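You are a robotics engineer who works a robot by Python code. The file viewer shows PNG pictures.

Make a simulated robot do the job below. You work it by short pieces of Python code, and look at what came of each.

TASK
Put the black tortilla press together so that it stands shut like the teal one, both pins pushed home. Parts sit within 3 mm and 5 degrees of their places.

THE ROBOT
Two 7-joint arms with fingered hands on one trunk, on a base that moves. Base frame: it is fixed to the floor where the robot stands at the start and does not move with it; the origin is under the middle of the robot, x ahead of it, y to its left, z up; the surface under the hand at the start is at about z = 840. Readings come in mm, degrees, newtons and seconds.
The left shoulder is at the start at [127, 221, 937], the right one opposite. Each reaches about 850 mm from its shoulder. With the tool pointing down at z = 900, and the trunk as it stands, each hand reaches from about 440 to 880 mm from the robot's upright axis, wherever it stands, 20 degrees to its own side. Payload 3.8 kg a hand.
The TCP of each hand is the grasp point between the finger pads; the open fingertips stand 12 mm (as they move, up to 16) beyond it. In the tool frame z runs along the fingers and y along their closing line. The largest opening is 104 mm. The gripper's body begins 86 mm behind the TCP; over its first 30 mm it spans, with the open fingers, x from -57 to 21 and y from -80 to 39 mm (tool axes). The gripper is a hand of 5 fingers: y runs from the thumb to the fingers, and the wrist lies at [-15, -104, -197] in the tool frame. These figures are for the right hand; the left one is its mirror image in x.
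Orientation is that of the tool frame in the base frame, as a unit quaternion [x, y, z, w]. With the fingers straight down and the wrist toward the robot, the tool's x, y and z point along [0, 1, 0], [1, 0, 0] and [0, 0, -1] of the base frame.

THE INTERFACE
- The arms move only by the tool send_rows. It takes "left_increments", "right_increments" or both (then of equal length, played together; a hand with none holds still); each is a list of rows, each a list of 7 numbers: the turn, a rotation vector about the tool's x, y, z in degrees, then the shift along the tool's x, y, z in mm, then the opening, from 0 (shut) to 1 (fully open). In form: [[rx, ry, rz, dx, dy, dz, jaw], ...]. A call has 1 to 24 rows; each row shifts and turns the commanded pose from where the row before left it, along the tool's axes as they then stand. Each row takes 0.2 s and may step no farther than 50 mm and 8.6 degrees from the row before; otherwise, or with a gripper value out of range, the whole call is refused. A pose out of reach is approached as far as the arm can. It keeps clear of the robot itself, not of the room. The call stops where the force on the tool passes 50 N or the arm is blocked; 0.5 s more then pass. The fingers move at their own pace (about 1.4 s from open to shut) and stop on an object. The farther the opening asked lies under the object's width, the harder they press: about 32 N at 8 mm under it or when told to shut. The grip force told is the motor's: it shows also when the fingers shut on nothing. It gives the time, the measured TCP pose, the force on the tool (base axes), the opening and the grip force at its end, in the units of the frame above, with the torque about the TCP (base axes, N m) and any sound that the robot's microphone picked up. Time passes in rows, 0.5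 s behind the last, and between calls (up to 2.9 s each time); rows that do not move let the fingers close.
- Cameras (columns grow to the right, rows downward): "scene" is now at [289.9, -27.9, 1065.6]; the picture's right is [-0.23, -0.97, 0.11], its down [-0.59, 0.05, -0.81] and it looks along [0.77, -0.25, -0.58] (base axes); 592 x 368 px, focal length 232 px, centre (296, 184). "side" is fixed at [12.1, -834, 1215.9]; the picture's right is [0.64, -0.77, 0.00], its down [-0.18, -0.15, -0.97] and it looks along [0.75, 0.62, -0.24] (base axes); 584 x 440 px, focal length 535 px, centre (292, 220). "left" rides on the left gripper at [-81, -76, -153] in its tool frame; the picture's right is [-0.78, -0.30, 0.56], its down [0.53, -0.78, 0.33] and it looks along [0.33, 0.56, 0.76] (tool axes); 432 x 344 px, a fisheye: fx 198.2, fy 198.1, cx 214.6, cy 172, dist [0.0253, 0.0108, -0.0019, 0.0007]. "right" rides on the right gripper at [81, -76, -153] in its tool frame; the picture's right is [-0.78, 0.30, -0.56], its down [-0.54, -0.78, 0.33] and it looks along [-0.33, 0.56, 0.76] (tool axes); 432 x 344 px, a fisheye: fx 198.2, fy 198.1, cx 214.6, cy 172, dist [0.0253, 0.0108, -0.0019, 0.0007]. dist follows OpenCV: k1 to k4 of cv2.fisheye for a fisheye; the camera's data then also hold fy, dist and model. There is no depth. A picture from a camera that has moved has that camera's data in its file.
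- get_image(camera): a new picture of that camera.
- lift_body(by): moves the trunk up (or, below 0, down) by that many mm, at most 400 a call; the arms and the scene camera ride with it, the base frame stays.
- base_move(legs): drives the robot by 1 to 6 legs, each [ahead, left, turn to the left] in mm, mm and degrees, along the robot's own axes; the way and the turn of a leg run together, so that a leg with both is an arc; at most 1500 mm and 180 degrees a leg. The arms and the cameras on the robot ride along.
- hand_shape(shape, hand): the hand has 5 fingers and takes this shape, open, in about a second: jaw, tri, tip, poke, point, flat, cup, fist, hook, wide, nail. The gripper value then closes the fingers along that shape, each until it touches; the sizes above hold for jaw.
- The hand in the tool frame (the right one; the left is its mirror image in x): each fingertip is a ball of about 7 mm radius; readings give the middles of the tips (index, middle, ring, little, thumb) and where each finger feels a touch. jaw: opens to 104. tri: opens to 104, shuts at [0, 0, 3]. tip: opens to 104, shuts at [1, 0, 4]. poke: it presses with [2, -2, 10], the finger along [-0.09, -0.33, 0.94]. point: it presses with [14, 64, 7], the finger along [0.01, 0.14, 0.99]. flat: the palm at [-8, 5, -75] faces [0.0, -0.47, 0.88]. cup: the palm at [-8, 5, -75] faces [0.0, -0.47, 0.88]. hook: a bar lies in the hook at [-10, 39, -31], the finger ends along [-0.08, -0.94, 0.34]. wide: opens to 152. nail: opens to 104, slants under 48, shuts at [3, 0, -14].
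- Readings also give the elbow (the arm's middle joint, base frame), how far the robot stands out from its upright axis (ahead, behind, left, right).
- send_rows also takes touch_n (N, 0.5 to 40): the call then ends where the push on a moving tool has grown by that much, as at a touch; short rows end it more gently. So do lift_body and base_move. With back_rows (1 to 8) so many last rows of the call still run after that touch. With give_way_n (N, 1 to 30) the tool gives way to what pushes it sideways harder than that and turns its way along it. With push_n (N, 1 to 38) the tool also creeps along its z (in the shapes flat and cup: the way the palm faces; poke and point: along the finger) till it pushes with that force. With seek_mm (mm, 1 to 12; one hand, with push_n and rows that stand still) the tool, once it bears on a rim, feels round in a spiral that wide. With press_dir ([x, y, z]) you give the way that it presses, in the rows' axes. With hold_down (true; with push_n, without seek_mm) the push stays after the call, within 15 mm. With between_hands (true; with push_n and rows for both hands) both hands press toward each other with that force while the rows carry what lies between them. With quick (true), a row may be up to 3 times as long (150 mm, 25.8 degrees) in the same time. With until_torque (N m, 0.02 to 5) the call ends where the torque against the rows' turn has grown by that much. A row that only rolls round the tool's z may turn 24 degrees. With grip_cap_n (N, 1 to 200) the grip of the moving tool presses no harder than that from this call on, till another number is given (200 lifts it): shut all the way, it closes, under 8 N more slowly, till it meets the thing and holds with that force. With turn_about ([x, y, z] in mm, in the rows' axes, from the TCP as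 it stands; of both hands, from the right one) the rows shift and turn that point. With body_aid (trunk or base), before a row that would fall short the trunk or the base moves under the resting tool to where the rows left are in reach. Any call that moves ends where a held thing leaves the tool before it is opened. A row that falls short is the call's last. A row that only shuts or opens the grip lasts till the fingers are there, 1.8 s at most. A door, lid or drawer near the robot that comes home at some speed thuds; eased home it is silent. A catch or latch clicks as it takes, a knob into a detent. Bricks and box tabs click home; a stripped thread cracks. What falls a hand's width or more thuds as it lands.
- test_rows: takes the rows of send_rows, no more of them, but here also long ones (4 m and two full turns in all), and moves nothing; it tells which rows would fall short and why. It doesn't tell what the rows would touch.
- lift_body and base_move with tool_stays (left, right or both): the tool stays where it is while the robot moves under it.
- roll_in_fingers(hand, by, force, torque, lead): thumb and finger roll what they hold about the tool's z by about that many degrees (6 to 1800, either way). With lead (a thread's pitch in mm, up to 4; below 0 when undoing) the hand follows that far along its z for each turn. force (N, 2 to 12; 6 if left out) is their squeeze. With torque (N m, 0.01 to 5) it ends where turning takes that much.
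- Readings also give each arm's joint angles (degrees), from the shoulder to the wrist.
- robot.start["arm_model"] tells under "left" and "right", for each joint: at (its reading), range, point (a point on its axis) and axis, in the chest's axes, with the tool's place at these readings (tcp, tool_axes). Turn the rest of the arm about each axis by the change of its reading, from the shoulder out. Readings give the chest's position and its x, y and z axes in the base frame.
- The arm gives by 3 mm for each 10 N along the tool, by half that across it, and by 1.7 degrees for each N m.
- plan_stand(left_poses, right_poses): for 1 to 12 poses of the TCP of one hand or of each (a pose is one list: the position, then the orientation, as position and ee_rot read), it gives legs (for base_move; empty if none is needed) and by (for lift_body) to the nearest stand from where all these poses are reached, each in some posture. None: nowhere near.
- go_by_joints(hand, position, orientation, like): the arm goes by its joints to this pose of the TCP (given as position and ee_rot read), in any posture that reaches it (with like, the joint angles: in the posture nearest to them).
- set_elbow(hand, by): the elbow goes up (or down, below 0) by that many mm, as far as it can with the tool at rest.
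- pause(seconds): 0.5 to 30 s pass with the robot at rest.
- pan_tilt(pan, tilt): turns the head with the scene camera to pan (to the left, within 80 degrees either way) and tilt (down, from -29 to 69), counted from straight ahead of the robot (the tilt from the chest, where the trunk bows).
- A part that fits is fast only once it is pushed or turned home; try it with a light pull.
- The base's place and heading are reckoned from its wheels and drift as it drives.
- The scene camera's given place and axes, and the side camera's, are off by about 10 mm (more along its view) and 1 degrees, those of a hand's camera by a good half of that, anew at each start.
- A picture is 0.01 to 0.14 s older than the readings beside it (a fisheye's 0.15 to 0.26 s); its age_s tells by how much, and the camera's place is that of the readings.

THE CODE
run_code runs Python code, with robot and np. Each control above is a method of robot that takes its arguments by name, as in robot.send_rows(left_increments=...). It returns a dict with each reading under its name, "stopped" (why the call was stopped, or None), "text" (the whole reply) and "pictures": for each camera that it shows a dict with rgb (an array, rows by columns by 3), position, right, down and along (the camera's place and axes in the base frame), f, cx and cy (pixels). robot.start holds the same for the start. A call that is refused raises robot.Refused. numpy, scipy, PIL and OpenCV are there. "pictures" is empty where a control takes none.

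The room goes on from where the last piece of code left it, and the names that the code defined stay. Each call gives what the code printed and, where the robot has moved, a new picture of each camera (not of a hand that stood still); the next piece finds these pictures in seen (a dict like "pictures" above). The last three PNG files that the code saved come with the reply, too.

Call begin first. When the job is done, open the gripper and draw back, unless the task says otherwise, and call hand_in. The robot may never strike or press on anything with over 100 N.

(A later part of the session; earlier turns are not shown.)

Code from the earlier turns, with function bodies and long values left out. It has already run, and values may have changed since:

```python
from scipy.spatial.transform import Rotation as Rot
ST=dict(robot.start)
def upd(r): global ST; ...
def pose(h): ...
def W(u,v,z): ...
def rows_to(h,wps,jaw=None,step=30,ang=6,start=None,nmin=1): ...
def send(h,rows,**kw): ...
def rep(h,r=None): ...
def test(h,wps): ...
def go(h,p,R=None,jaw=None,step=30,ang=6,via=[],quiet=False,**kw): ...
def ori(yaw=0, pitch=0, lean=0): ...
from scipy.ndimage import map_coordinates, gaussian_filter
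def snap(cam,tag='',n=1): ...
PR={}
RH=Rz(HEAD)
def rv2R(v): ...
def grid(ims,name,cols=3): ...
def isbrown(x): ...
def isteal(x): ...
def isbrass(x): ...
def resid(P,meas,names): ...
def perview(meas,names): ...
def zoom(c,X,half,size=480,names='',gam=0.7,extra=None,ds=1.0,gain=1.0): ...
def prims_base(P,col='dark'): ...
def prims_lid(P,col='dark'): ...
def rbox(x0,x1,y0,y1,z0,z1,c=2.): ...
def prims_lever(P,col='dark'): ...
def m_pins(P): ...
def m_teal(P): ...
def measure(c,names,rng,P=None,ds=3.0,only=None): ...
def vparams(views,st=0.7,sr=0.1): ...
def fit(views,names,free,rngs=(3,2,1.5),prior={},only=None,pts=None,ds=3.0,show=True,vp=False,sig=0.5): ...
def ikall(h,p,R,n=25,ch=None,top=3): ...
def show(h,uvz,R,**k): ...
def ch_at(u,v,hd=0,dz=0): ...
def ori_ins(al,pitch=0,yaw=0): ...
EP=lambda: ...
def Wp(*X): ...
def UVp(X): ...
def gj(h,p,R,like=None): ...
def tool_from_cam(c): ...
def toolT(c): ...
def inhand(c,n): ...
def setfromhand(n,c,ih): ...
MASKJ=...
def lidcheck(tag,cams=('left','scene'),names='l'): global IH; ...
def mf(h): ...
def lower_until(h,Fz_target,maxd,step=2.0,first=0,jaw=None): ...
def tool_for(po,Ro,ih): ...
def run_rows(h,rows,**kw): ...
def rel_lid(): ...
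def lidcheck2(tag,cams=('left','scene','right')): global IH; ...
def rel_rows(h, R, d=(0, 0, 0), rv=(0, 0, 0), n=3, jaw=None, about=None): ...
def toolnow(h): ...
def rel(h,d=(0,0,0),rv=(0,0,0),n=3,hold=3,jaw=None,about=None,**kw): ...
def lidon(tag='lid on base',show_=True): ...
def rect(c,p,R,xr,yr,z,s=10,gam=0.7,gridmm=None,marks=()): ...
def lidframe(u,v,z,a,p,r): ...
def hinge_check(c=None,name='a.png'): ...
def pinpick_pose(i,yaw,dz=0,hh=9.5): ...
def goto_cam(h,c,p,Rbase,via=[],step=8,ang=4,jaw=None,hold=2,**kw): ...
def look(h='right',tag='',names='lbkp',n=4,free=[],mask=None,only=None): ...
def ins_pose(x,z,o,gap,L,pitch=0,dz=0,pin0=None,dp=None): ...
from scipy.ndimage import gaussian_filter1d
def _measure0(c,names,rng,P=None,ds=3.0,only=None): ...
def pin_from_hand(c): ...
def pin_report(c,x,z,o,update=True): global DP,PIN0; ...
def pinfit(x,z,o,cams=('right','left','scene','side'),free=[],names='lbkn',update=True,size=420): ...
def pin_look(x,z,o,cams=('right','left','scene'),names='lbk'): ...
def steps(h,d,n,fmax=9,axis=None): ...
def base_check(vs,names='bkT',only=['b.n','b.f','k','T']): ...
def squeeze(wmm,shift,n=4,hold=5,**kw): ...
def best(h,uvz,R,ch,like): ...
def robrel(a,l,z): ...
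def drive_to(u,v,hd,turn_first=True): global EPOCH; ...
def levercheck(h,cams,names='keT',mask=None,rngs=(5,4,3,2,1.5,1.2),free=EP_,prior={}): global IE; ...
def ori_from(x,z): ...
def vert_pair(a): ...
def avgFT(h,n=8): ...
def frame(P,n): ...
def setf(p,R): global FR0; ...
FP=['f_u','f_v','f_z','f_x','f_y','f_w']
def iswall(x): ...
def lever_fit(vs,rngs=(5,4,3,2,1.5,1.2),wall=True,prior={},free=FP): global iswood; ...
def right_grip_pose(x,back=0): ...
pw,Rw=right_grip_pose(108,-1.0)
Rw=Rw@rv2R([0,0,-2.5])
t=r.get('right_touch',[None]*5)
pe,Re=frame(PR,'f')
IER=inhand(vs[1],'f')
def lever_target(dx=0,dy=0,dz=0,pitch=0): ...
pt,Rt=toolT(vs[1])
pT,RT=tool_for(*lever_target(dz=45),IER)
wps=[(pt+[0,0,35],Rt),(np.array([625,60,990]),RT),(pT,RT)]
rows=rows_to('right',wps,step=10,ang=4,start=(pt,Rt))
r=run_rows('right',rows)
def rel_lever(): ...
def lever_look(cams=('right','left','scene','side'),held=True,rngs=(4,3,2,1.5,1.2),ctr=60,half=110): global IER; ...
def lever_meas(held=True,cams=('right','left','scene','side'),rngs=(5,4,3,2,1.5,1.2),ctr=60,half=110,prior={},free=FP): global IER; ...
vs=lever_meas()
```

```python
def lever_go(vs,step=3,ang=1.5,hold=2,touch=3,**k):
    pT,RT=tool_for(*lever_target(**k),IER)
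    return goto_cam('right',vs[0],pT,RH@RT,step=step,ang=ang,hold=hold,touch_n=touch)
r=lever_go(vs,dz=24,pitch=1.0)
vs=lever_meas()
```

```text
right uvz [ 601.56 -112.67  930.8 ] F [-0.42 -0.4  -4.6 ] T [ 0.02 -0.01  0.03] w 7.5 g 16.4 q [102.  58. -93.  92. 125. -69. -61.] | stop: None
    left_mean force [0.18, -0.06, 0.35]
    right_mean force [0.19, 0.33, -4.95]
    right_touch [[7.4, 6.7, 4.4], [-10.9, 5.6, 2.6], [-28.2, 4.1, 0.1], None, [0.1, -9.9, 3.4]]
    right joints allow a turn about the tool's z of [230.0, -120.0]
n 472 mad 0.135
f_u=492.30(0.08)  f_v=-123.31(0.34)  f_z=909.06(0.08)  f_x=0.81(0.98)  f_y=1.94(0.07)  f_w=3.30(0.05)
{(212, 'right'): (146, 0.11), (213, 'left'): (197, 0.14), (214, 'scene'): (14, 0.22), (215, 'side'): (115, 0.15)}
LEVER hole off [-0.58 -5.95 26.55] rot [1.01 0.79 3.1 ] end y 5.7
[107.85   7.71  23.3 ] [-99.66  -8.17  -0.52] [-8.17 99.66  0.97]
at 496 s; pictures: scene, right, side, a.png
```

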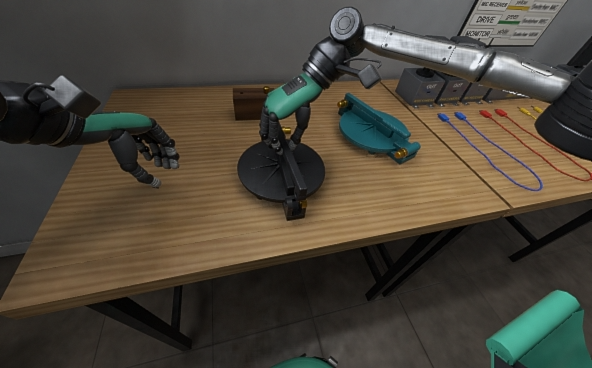

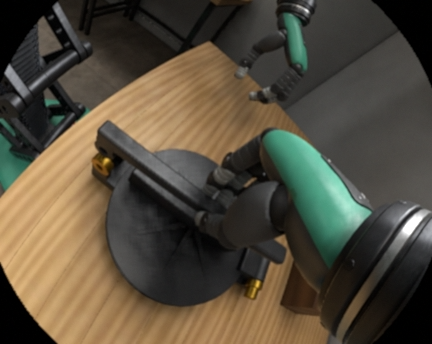

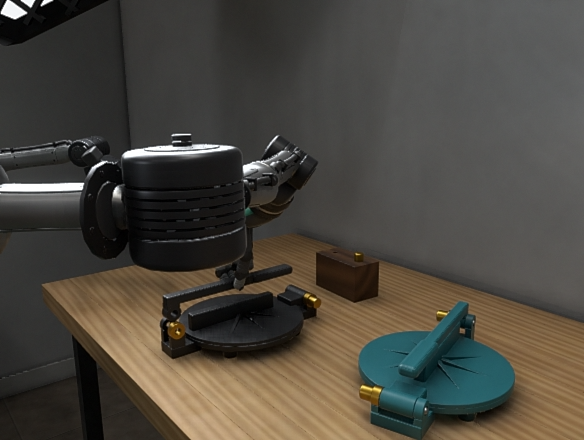

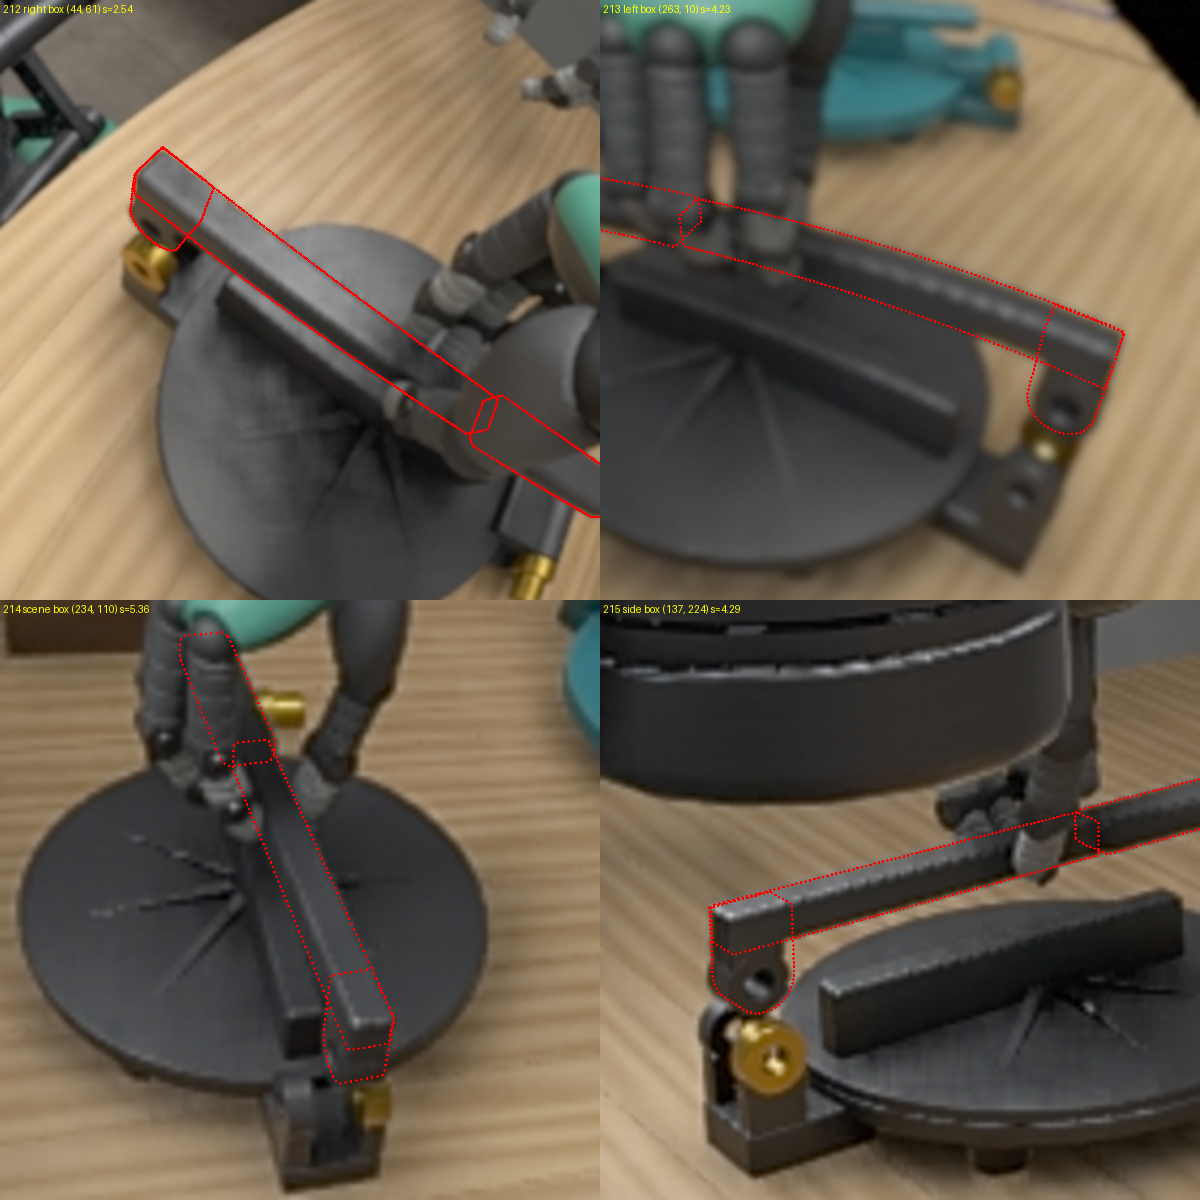

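```python
def quick_lever(c0,n=1):
    # pose from the right camera only, keeping pitch/roll/depth; returns hole offset in base frame
    c=snap('right','q',n)
    for k in('tx','ty','tz','rx','ry','rz'):PR['v%d_%s'%(c['id'],k)]=0.
    fit([c],'bklTf',[],(2,1.5),ds=2.5,vp=True,show=False,only=['b.','k.','l.','T.'])
    return c
def knuckle_px(c):
    # mean image offset of lever outline near the knuckle (left edge), in pixels, relative to the first picture
    g=c['rgbf'][...,0]-c['rgbf'][...,2]
    s=np.arange(-10,10,0.1);n=np.array([0.62,-0.785]);out=[]
    for p0 in([121,129],[130,136],[139,143]):
        pr=map_coordinates(g,[p0[1]+s*n[1],p0[0]+s*n[0]],order=1);d=gaussian_filter1d(pr,6,order=1);out.append(s[d.argmax()])
    return np.mean(out)
for i in range(10):
    r=upd(robot.pause(seconds=0.5));c=snap('right','q',1);print(r['t'],round(knuckle_px(c),2),r['right_width'],r['right_gripper_force'])
```

```text
496.7 -0.57 7.5 15.9
497.2 -0.57 7.5 16.0
497.8 -0.57 7.5 16.5
498.3 -0.57 7.5 15.1
498.8 -0.53 7.4 16.0
499.3 -1.37 7.3 15.5
499.8 -1.33 7.3 16.4
500.3 -1.37 7.3 16.4
500.8 -1.33 7.3 16.3
501.3 -1.3 7.3 15.3
at 501 s; pictures: scene, side
```

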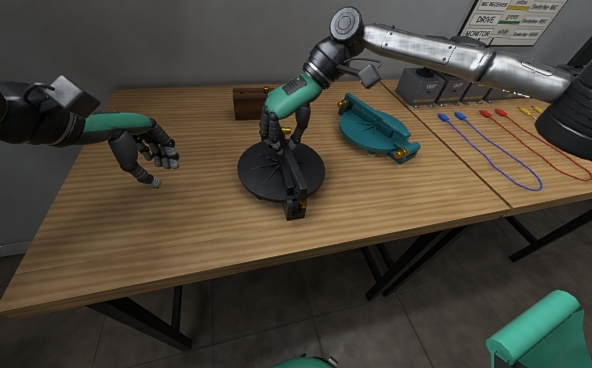

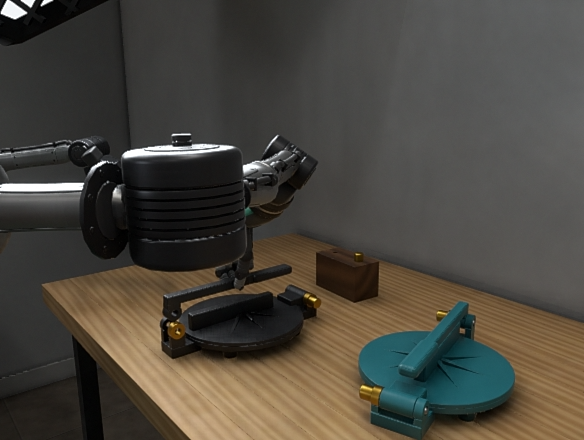

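```python
import inspect
vs=lever_meas()
```

```text
n 454 mad 0.147
f_u=491.69(0.11)  f_v=-123.49(0.32)  f_z=909.57(0.10)  f_x=4.31(0.93)  f_y=0.60(0.09)  f_w=0.63(0.05)
{(226, 'right'): (107, 0.14), (227, 'left'): (212, 0.14), (228, 'scene'): (15, 0.21), (229, 'side'): (120, 0.17)}
LEVER hole off [-1.19 -6.13 27.06] rot [5.3  1.18 3.75] end y 6.7
[108.92   7.78  22.15] [-99.76  -6.96   0.01] [-6.95 99.54 -6.58]
at 501 s; pictures: a.png
```

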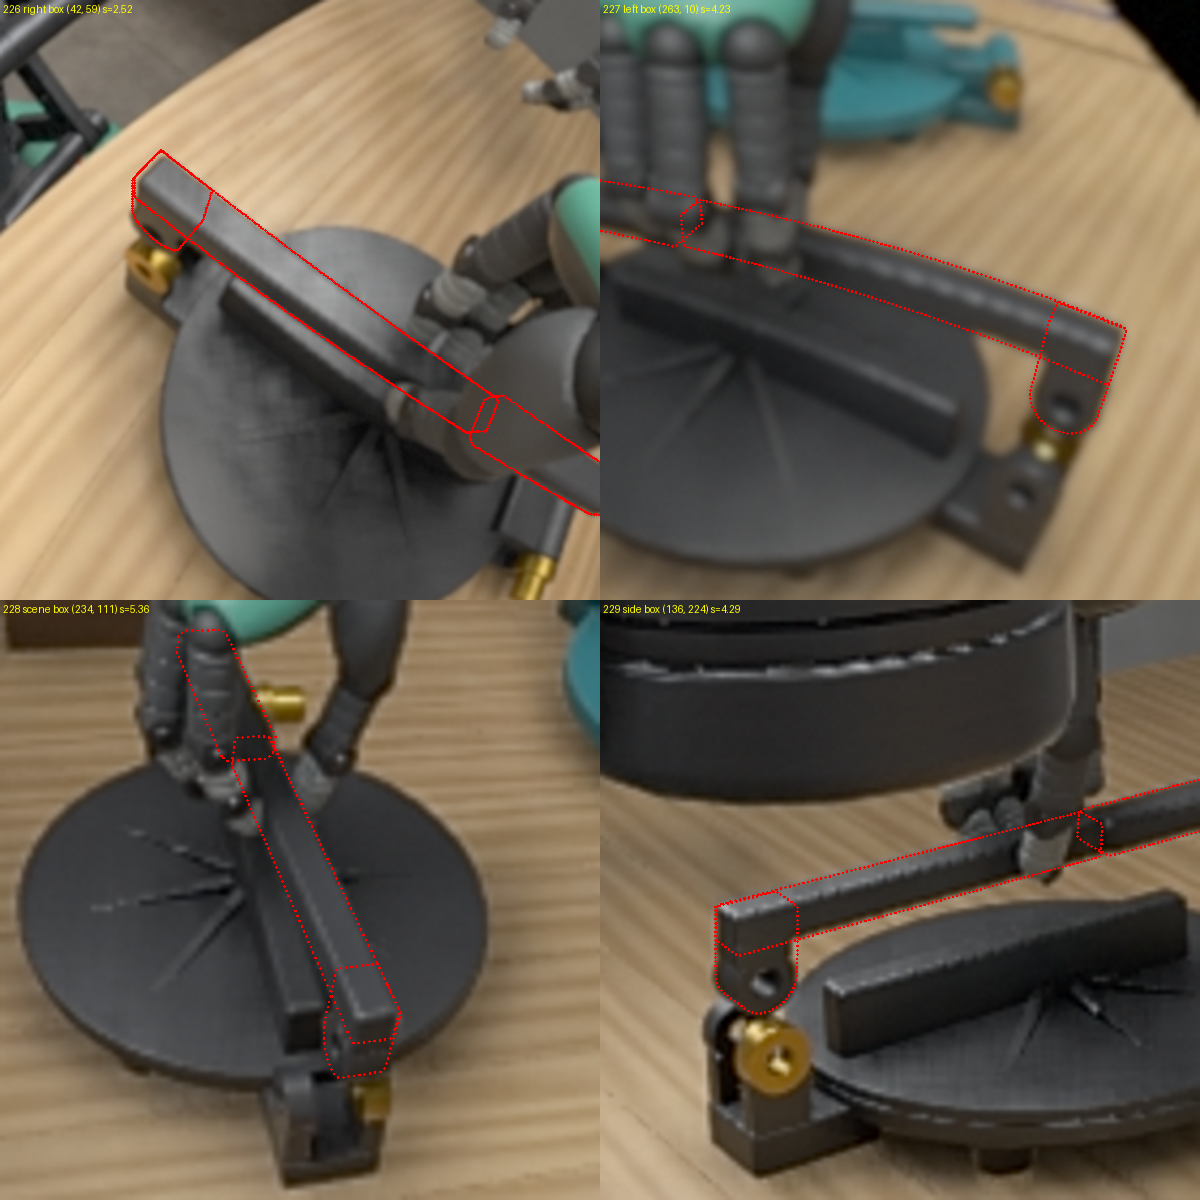

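```python
print(FP)
PR['f_x']=1.0
vs=lever_meas(free=[k for k in FP if k!='f_x'])
```

```text
['f_u', 'f_v', 'f_z', 'f_x', 'f_y', 'f_w']
n 450 mad 0.14
f_u=491.65(0.10)  f_v=-123.52(0.06)  f_z=909.62(0.08)  f_y=0.01(0.04)  f_w=0.01(0.04)
{(230, 'right'): (105, 0.12), (231, 'left'): (212, 0.13), (232, 'scene'): (15, 0.19), (233, 'side'): (118, 0.17)}
LEVER hole off [-1.23 -6.16 27.11] rot [5.3  1.19 3.74] end y 6.7
[108.96   7.75  22.09] [-99.76  -6.95   0.03] [-6.94 99.54 -6.59]
at 501 s; pictures: a.png
```

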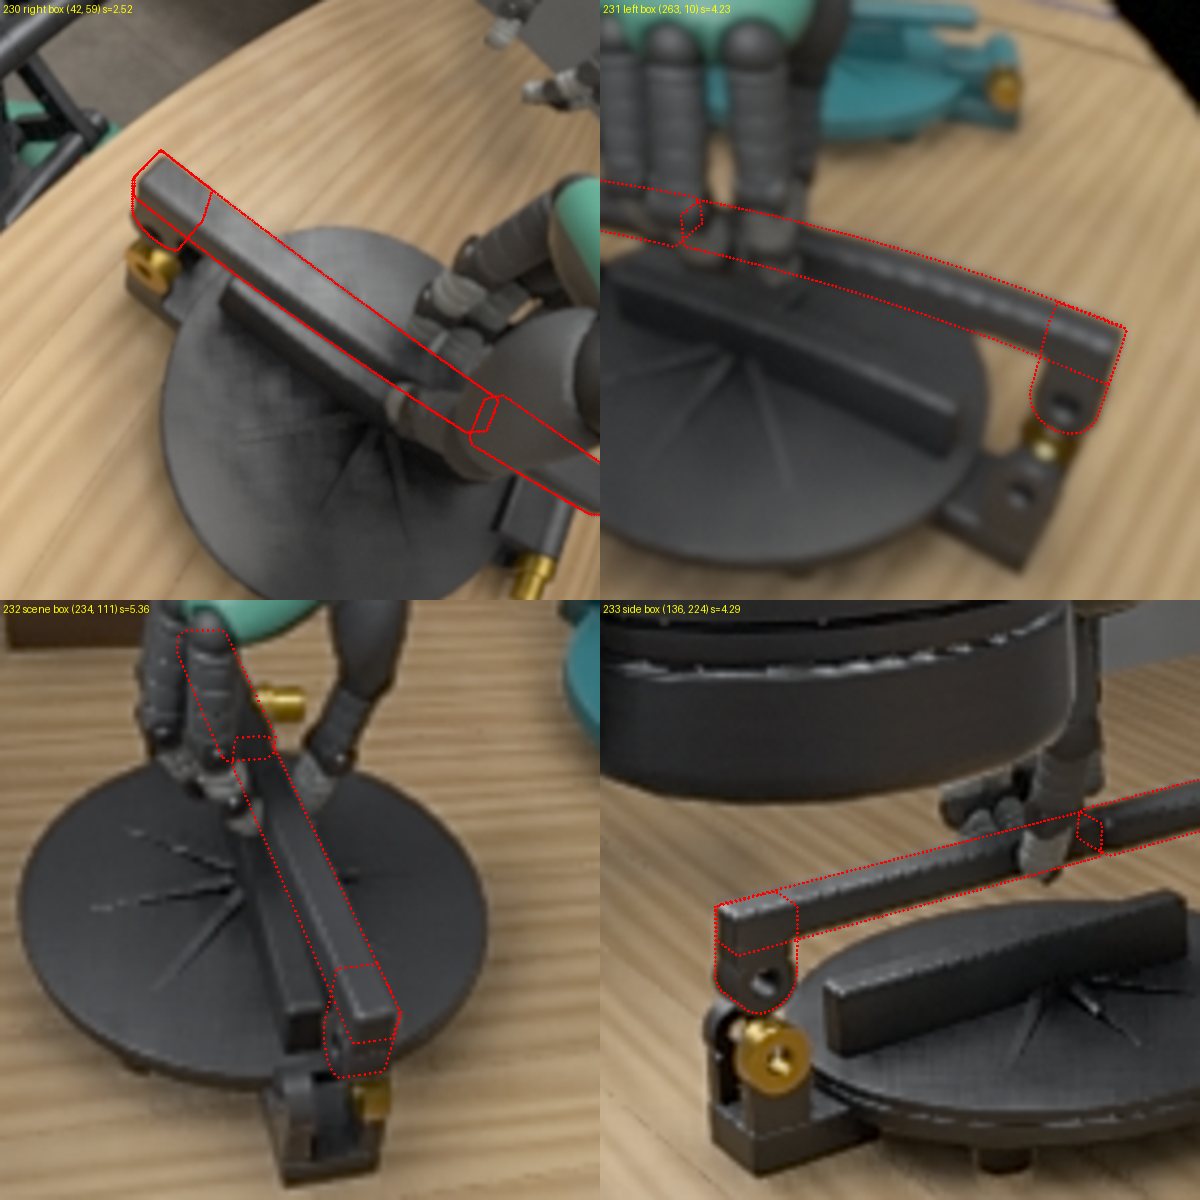

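```python
r=lever_go(vs,dz=25.5,step=2,ang=0.8);rep(r) if r else None
vs=lever_meas()
```

```text
right uvz [ 605.26 -111.81  932.1 ] F [ 0.7   0.98 -4.3 ] T [0.   0.   0.01] w 7.2 g 16.6 q [104.  57. -95.  94. 119. -68. -54.] | stop: None
    left_mean force [0.33, -0.1, -0.14]
    right_mean force [0.58, -0.12, -4.38]
    right_touch [[7.3, 7.3, 5.7], [-10.9, 5.6, 4.2], [-26.8, 5.3, -0.2], None, [0.0, -9.1, 3.1]]
    right joints allow a turn about the tool's z of [210.0, -130.0]
Traceback (most recent call last):
  File "code93", line 1, in <module>
    r=lever_go(vs,dz=25.5,step=2,ang=0.8);rep(r) if r else None
                                          ~~~^^^
  File "code6", line 58, in rep
    p,R=pose(h)
        ~~~~^^^
  File "code3", line 11, in pose
    return np.array(ST[h+'_position'],float),Rot.from_quat(ST[h+'_ee_rot']).as_matrix()
                       ~^~~~~~~~~~~~
TypeError: unsupported operand type(s) for +: 'dict' and 'str'
at 504 s; pictures: scene, right, side
```

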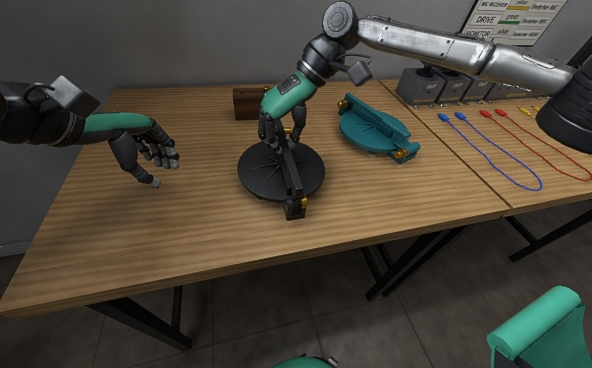

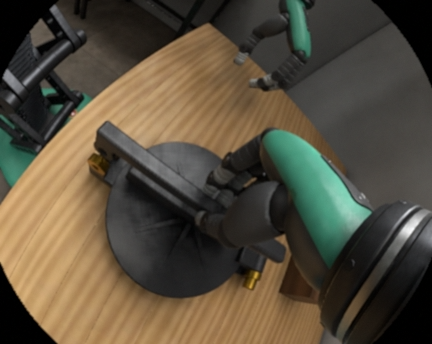

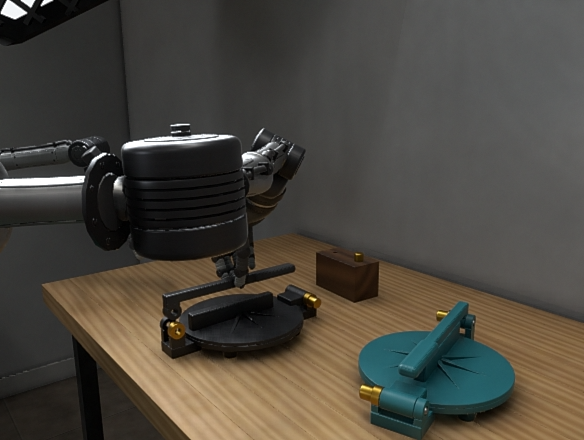

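```python
vs=lever_meas()
```

```text
n 507 mad 0.128
f_u=494.40(0.11)  f_v=-119.20(0.21)  f_z=908.64(0.07)  f_x=-4.11(0.59)  f_y=-0.15(0.04)  f_w=-0.07(0.04)
{(234, 'right'): (101, 0.11), (235, 'left'): (207, 0.13), (236, 'scene'): (17, 0.19), (237, 'side'): (182, 0.15)}
LEVER hole off [ 1.58 -1.88 26.14] rot [-3.98 -0.12  0.22] end y 0.3
[109.43   6.7   22.28] [-99.75  -7.07  -0.09] [-7.08 99.75  0.58]
at 504 s; pictures: a.png
```

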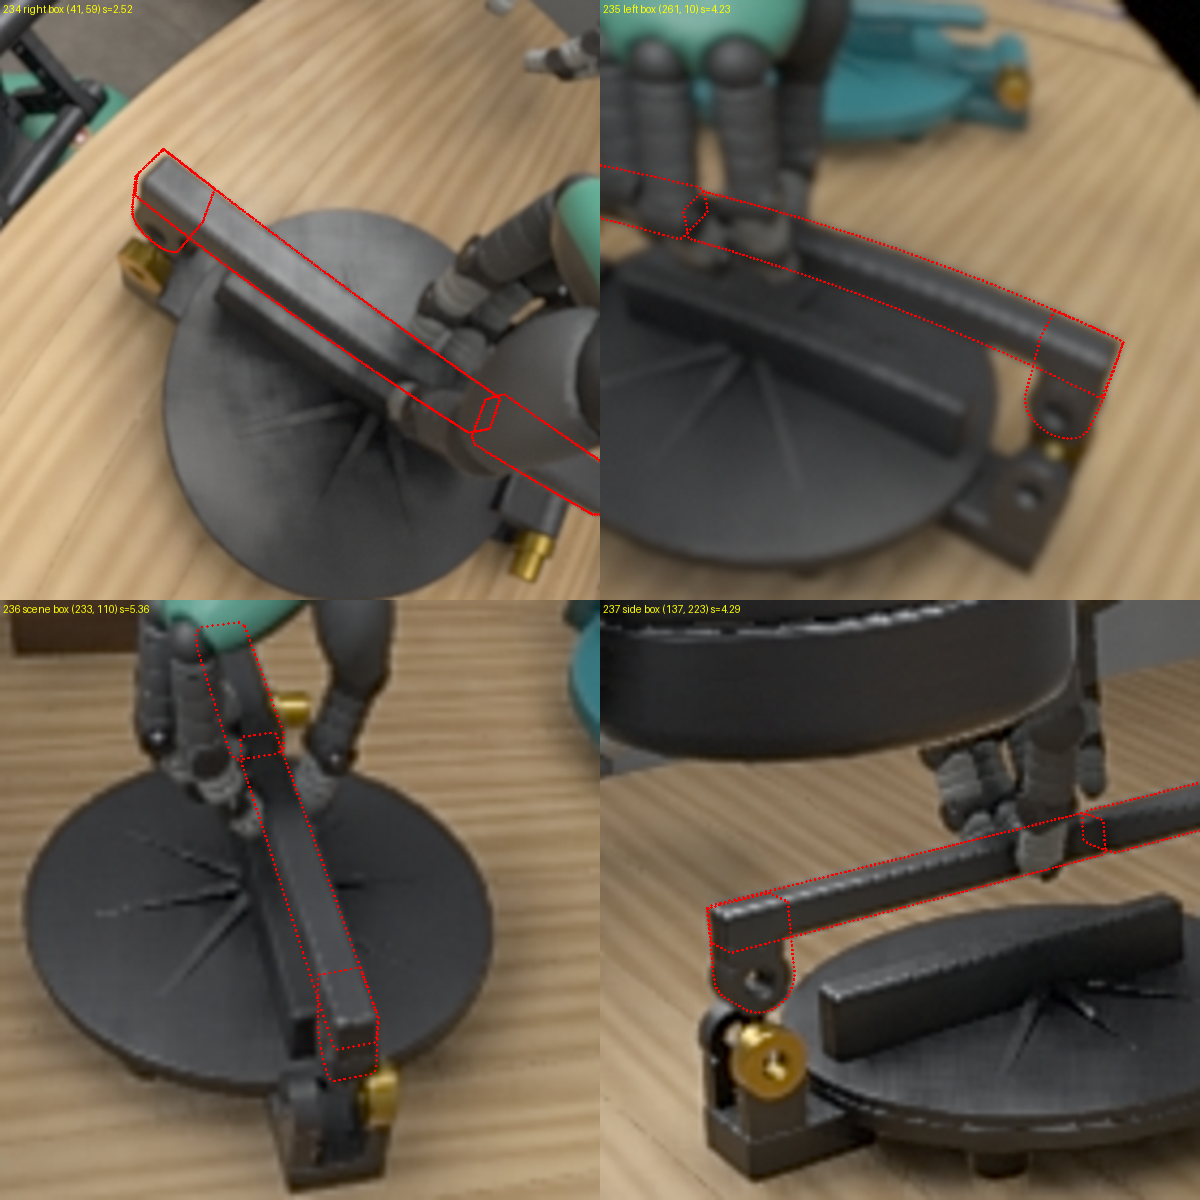

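```python
r=lever_go(vs,dz=24.5,step=2,ang=0.8)
vs=lever_meas()
```

```text
right uvz [ 602.9  -113.59  930.8 ] F [ 0.73  0.37 -5.1 ] T [-0.04 -0.01  0.02] w 7.2 g 16.1 q [103.  59. -94.  94. 122. -66. -56.] | stop: None
    left_mean force [0.06, 0.25, -0.08]
    right_mean force [0.23, -0.02, -4.31]
    right_touch [[5.9, 6.7, 5.1], [-10.5, 5.3, 4.8], [-26.1, 5.3, 0.5], None, [0.3, -8.9, 2.7]]
    right joints allow a turn about the tool's z of [210.0, -130.0]
n 468 mad 0.137
f_u=491.57(0.11)  f_v=-117.61(0.28)  f_z=907.61(0.08)  f_x=1.15(0.81)  f_y=-0.07(0.05)  f_w=0.14(0.04)
{(238, 'right'): (109, 0.11), (239, 'left'): (205, 0.13), (240, 'scene'): (12, 0.08), (241, 'side'): (142, 0.18)}
LEVER hole off [-1.24 -0.25 25.11] rot [ 0.7   0.3  -0.07] end y -0.7
[109.15   6.94  22.83] [-99.77  -6.82  -0.25] [-6.81 99.76 -1.42]
at 505 s; pictures: scene, right, side, a.png
```

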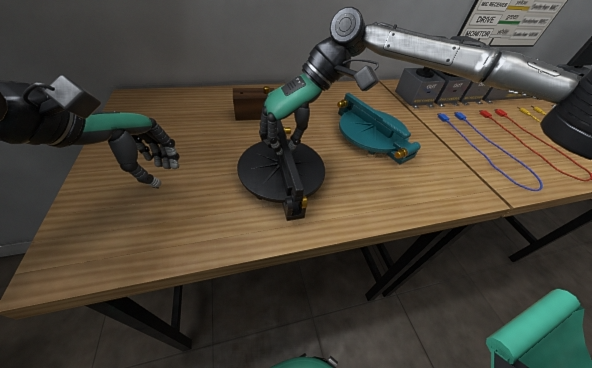

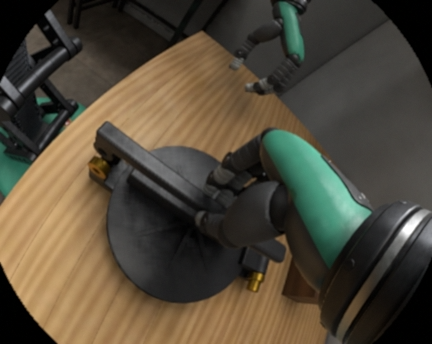

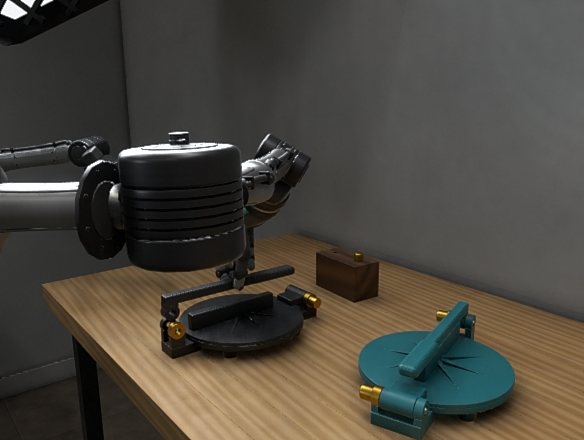

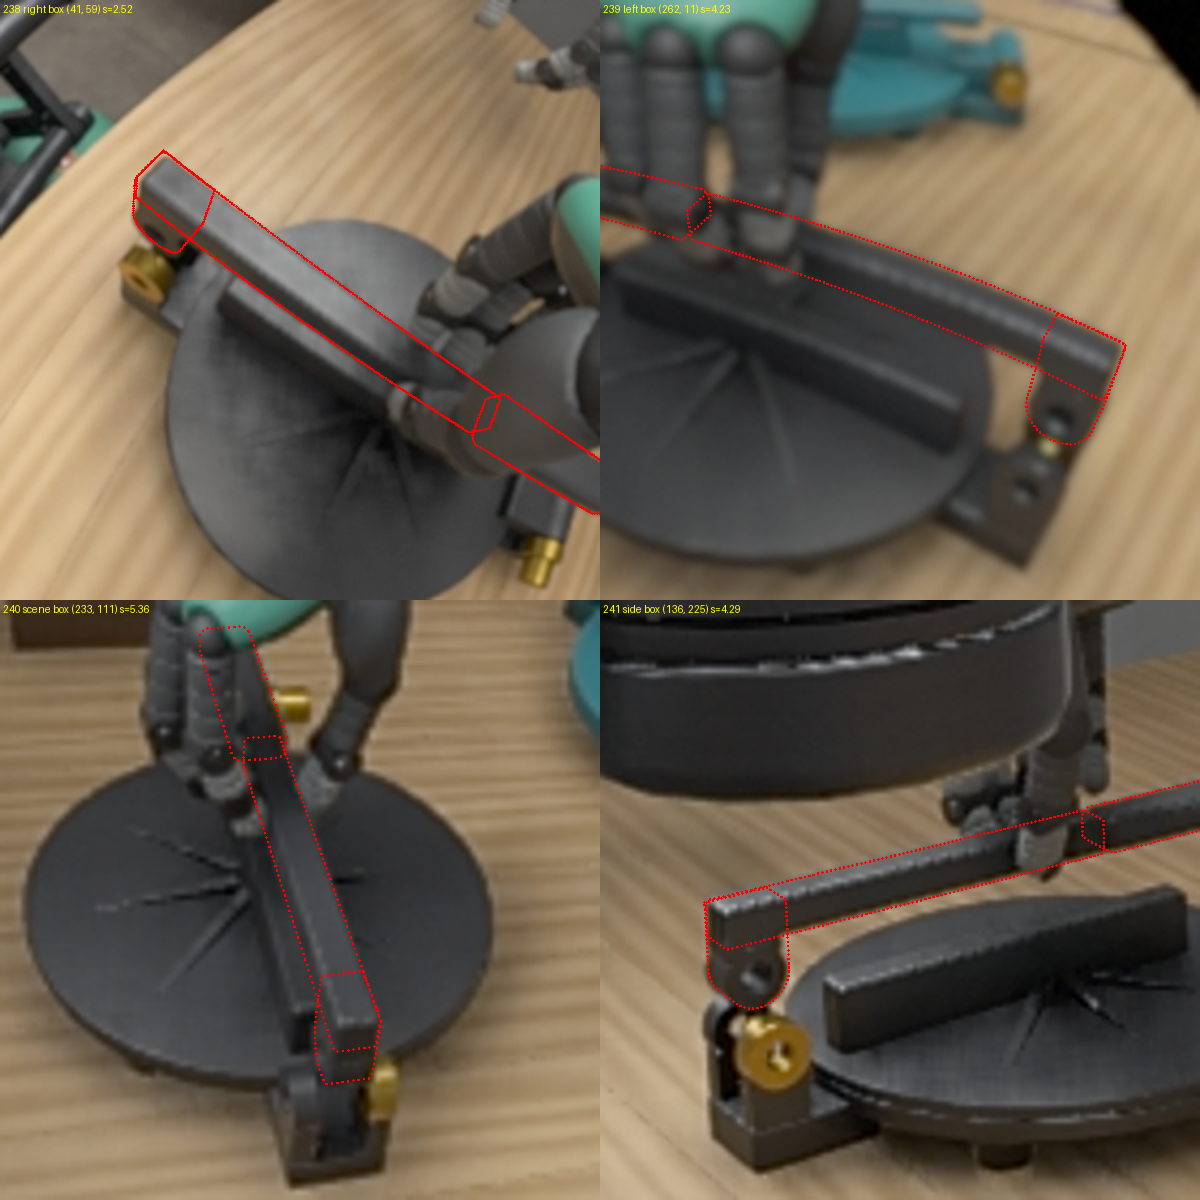

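```python
r=rel('right',W([0.5,0.2,-10.]) if False else RH@np.array([0.5,0.2,-10.]),n=7,hold=3,touch_n=2.5)
vs=lever_meas()
```

```text
right uvz [ 603.25 -111.97  919.4 ] F [-0.48  0.3  -4.9 ] T [ 0.   -0.01  0.05] w 7.4 g 16.3 q [102.  59. -94.  94. 121. -66. -56.] | stop: None
    left_mean force [0.26, -0.17, -0.12]
    right_mean force [0.09, -0.45, -4.68]
    right_touch [[6.7, 6.4, 3.7], [-11.3, 5.9, 3.8], [-27.8, 4.2, 0.4], None, [0.3, -9.6, 2.8]]
    right joints allow a turn about the tool's z of [210.0, -130.0]
n 379 mad 0.125
f_u=492.07(0.13)  f_v=-117.17(0.29)  f_z=899.43(0.08)  f_x=-1.66(0.82)  f_y=1.30(0.05)  f_w=-0.34(0.06)
{(242, 'right'): (94, 0.09), (243, 'left'): (151, 0.12), (244, 'scene'): (7, 0.12), (245, 'side'): (127, 0.15)}
LEVER hole off [-0.73  0.18 16.93] rot [-1.03  1.5  -0.35] end y -0.9
[109.64   6.87  19.96] [-99.7   -7.44   2.05] [-7.41 99.71  1.45]
at 508 s; pictures: scene, right, side, a.png
```

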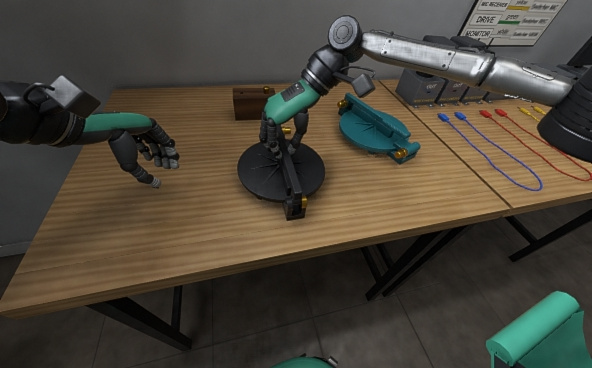

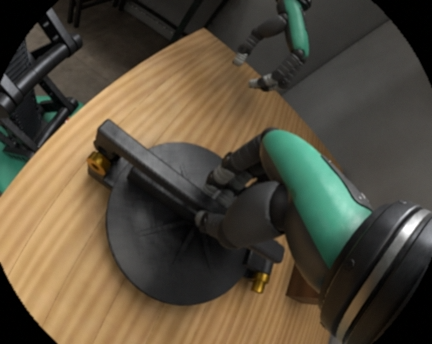

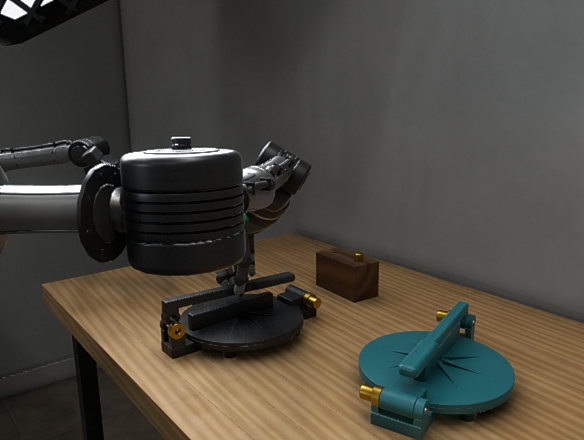

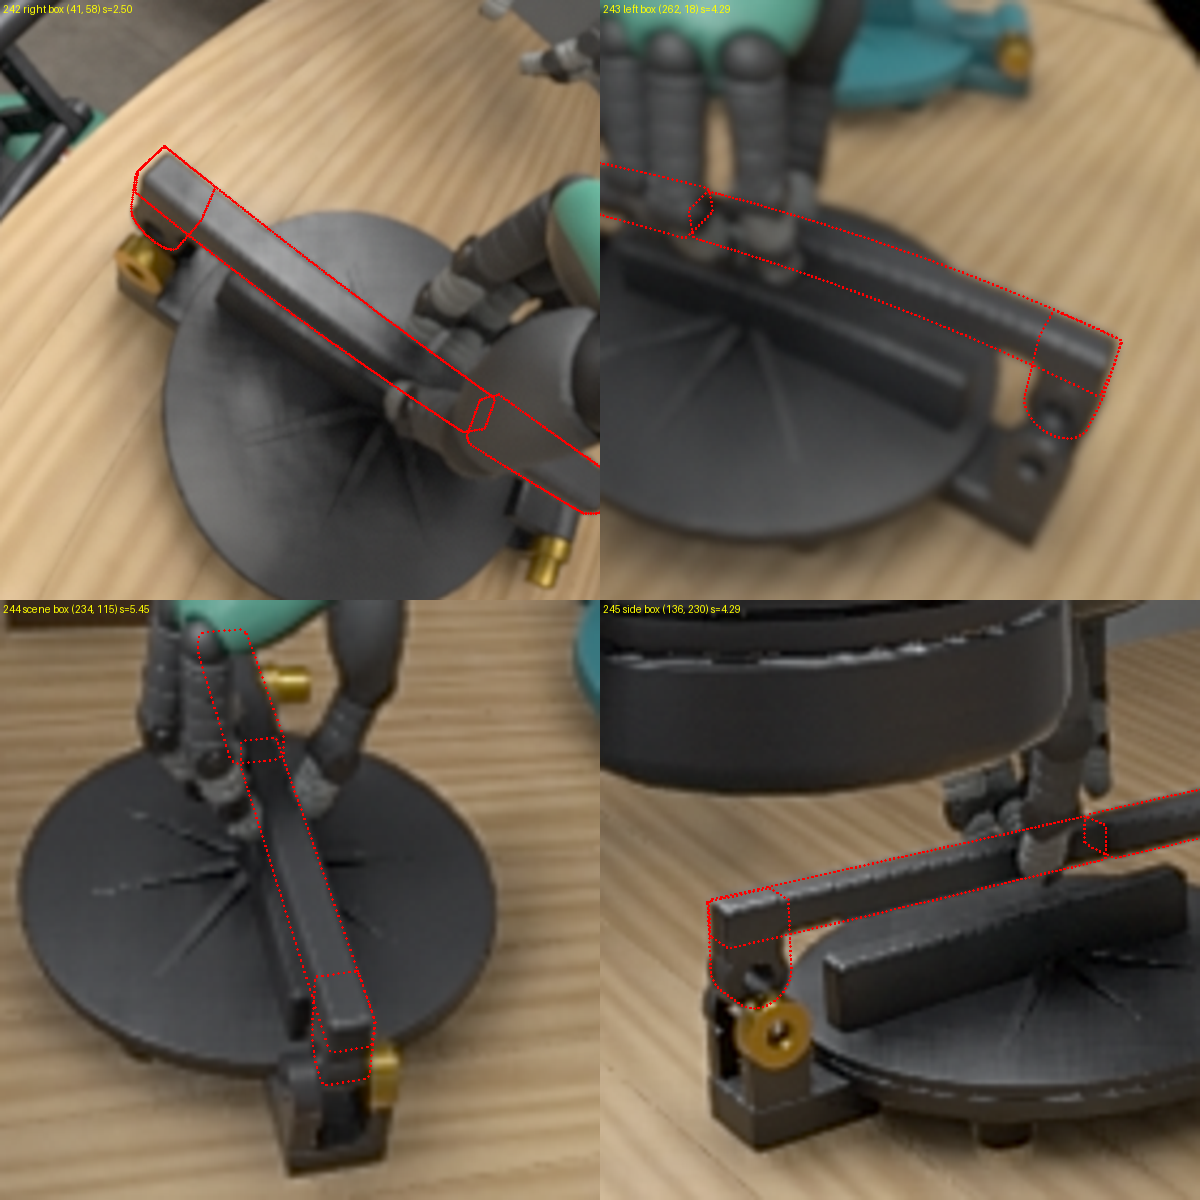

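```python
r=rel('right',RH@np.array([0.5,0.0,-8.]),n=6,hold=3,touch_n=2.5)
vs=lever_meas()
```

```text
right uvz [ 603.61 -112.19  913.1 ] F [ 0.18 -0.78 -4.5 ] T [-0.02  0.01  0.06] w 7.3 g 16.4 q [101.  59. -94.  94. 121. -65. -57.] | stop: None
    left_mean force [-0.06, -0.16, 0.13]
    right_mean force [-0.03, -0.38, -4.29]
    right_touch [[7.0, 7.1, 4.0], [-10.6, 6.3, 4.4], [-29.4, 4.6, 0.6], None, [0.4, -9.7, 2.7]]
    right joints allow a turn about the tool's z of [210.0, -130.0]
n 355 mad 0.114
f_u=494.06(0.08)  f_v=-116.74(0.39)  f_z=893.26(0.08)  f_x=1.17(1.08)  f_y=0.31(0.05)  f_w=0.12(0.10)
{(246, 'right'): (127, 0.09), (247, 'left'): (98, 0.2), (248, 'scene'): (2, 0.82), (249, 'side'): (128, 0.13)}
LEVER hole off [ 1.27  0.58 10.76] rot [ 0.16  1.88 -0.33] end y -0.7
[108.01   7.22  19.49] [-99.71  -7.16   2.57] [-7.18 99.74 -0.59]
at 510 s; pictures: scene, right, side, a.png
```

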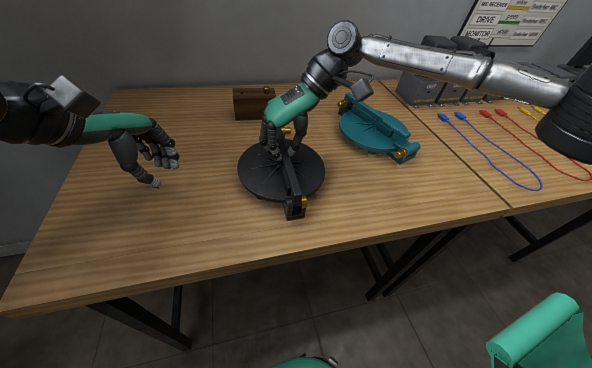

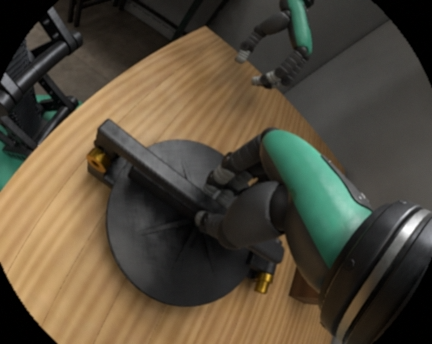

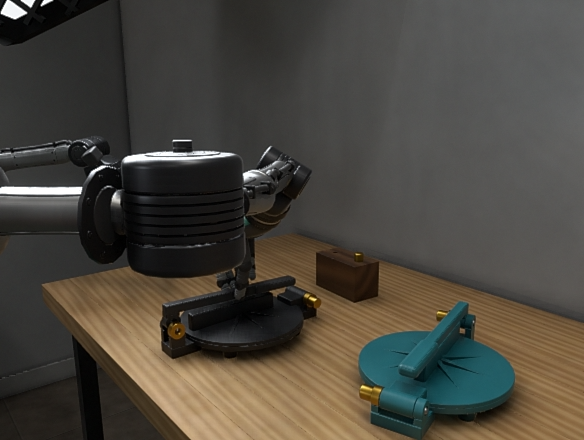

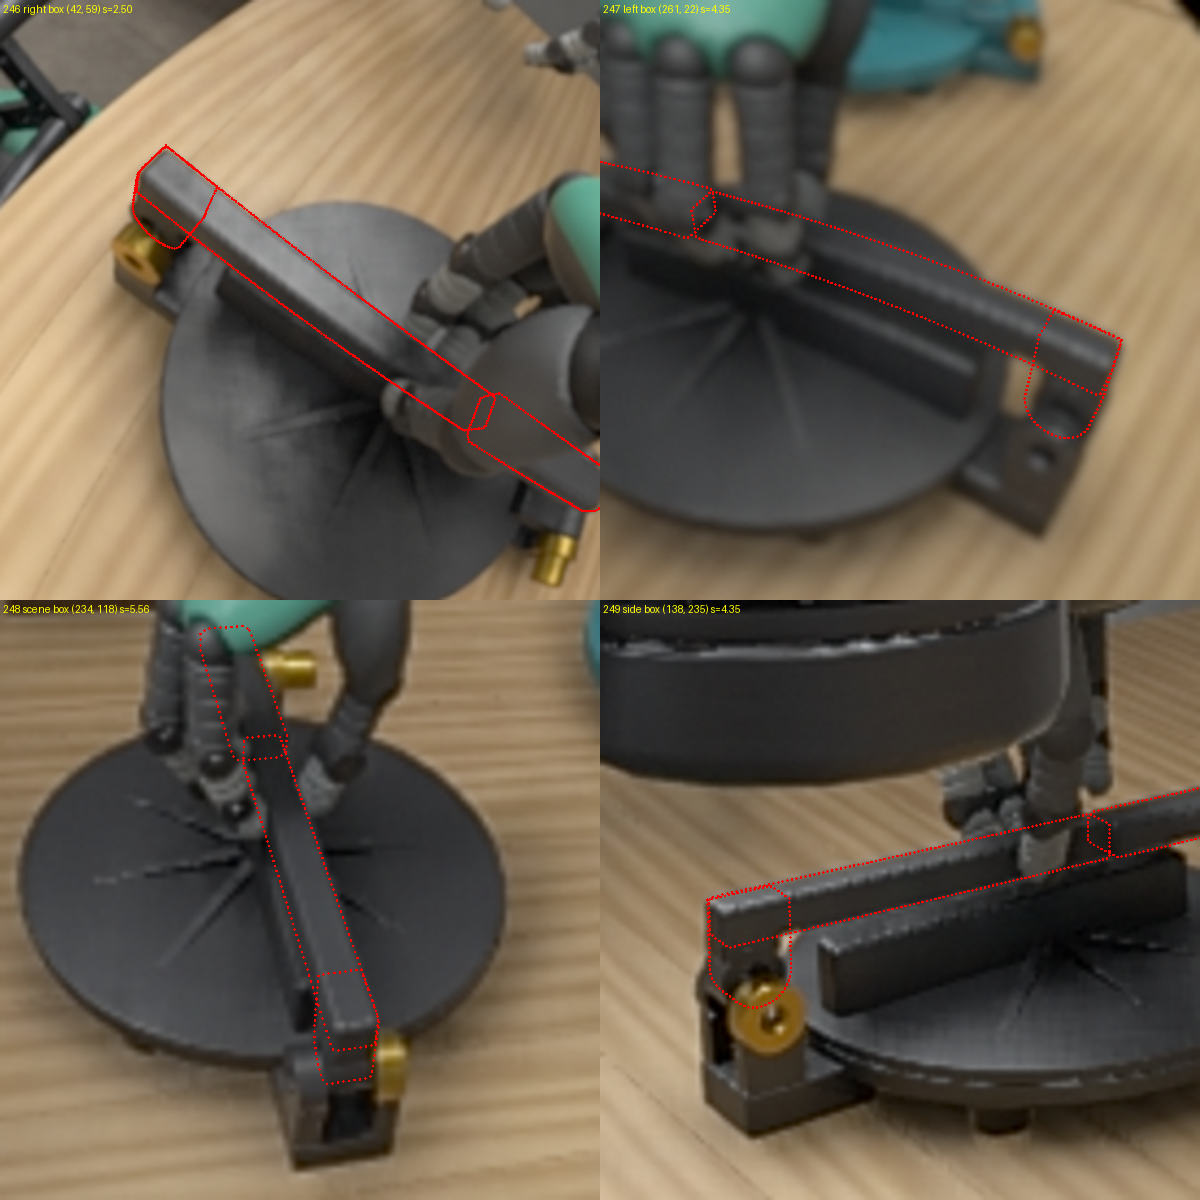

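```python
r=lever_go(vs,dz=4,dy=0.3,step=1.5,ang=0.5,touch=2.5)
vs=lever_meas()
```

```text
right uvz [ 602.44 -112.46  909.5 ] F [-0.31 -0.89 -4.2 ] T [-0.01 -0.    0.05] w 7.3 g 16.0 q [100.  60. -94.  96. 120. -63. -57.] | stop: None
    left_mean force [-0.32, -0.04, 0.03]
    right_mean force [-0.13, -0.72, -4.41]
    right_touch [[7.4, 7.1, 4.1], [-10.9, 6.1, 3.7], [-29.1, 4.2, 0.5], None, [0.4, -9.2, 3.2]]
    right joints allow a turn about the tool's z of [200.0, -130.0]
n 358 mad 0.157
f_u=492.51(0.08)  f_v=-117.55(0.38)  f_z=886.38(0.09)  f_x=-1.70(1.08)  f_y=0.04(0.05)  f_w=0.04(0.08)
{(250, 'right'): (114, 0.13), (251, 'left'): (108, 0.29), (253, 'side'): (136, 0.13)}
LEVER hole off [-0.29 -0.19  3.87] rot [-1.66  0.18  0.11] end y 0.8
[108.07   6.56  19.51] [-99.71  -7.1    2.68] [-7.04 99.72  2.38]
at 511 s; pictures: scene, right, side, a.png
```

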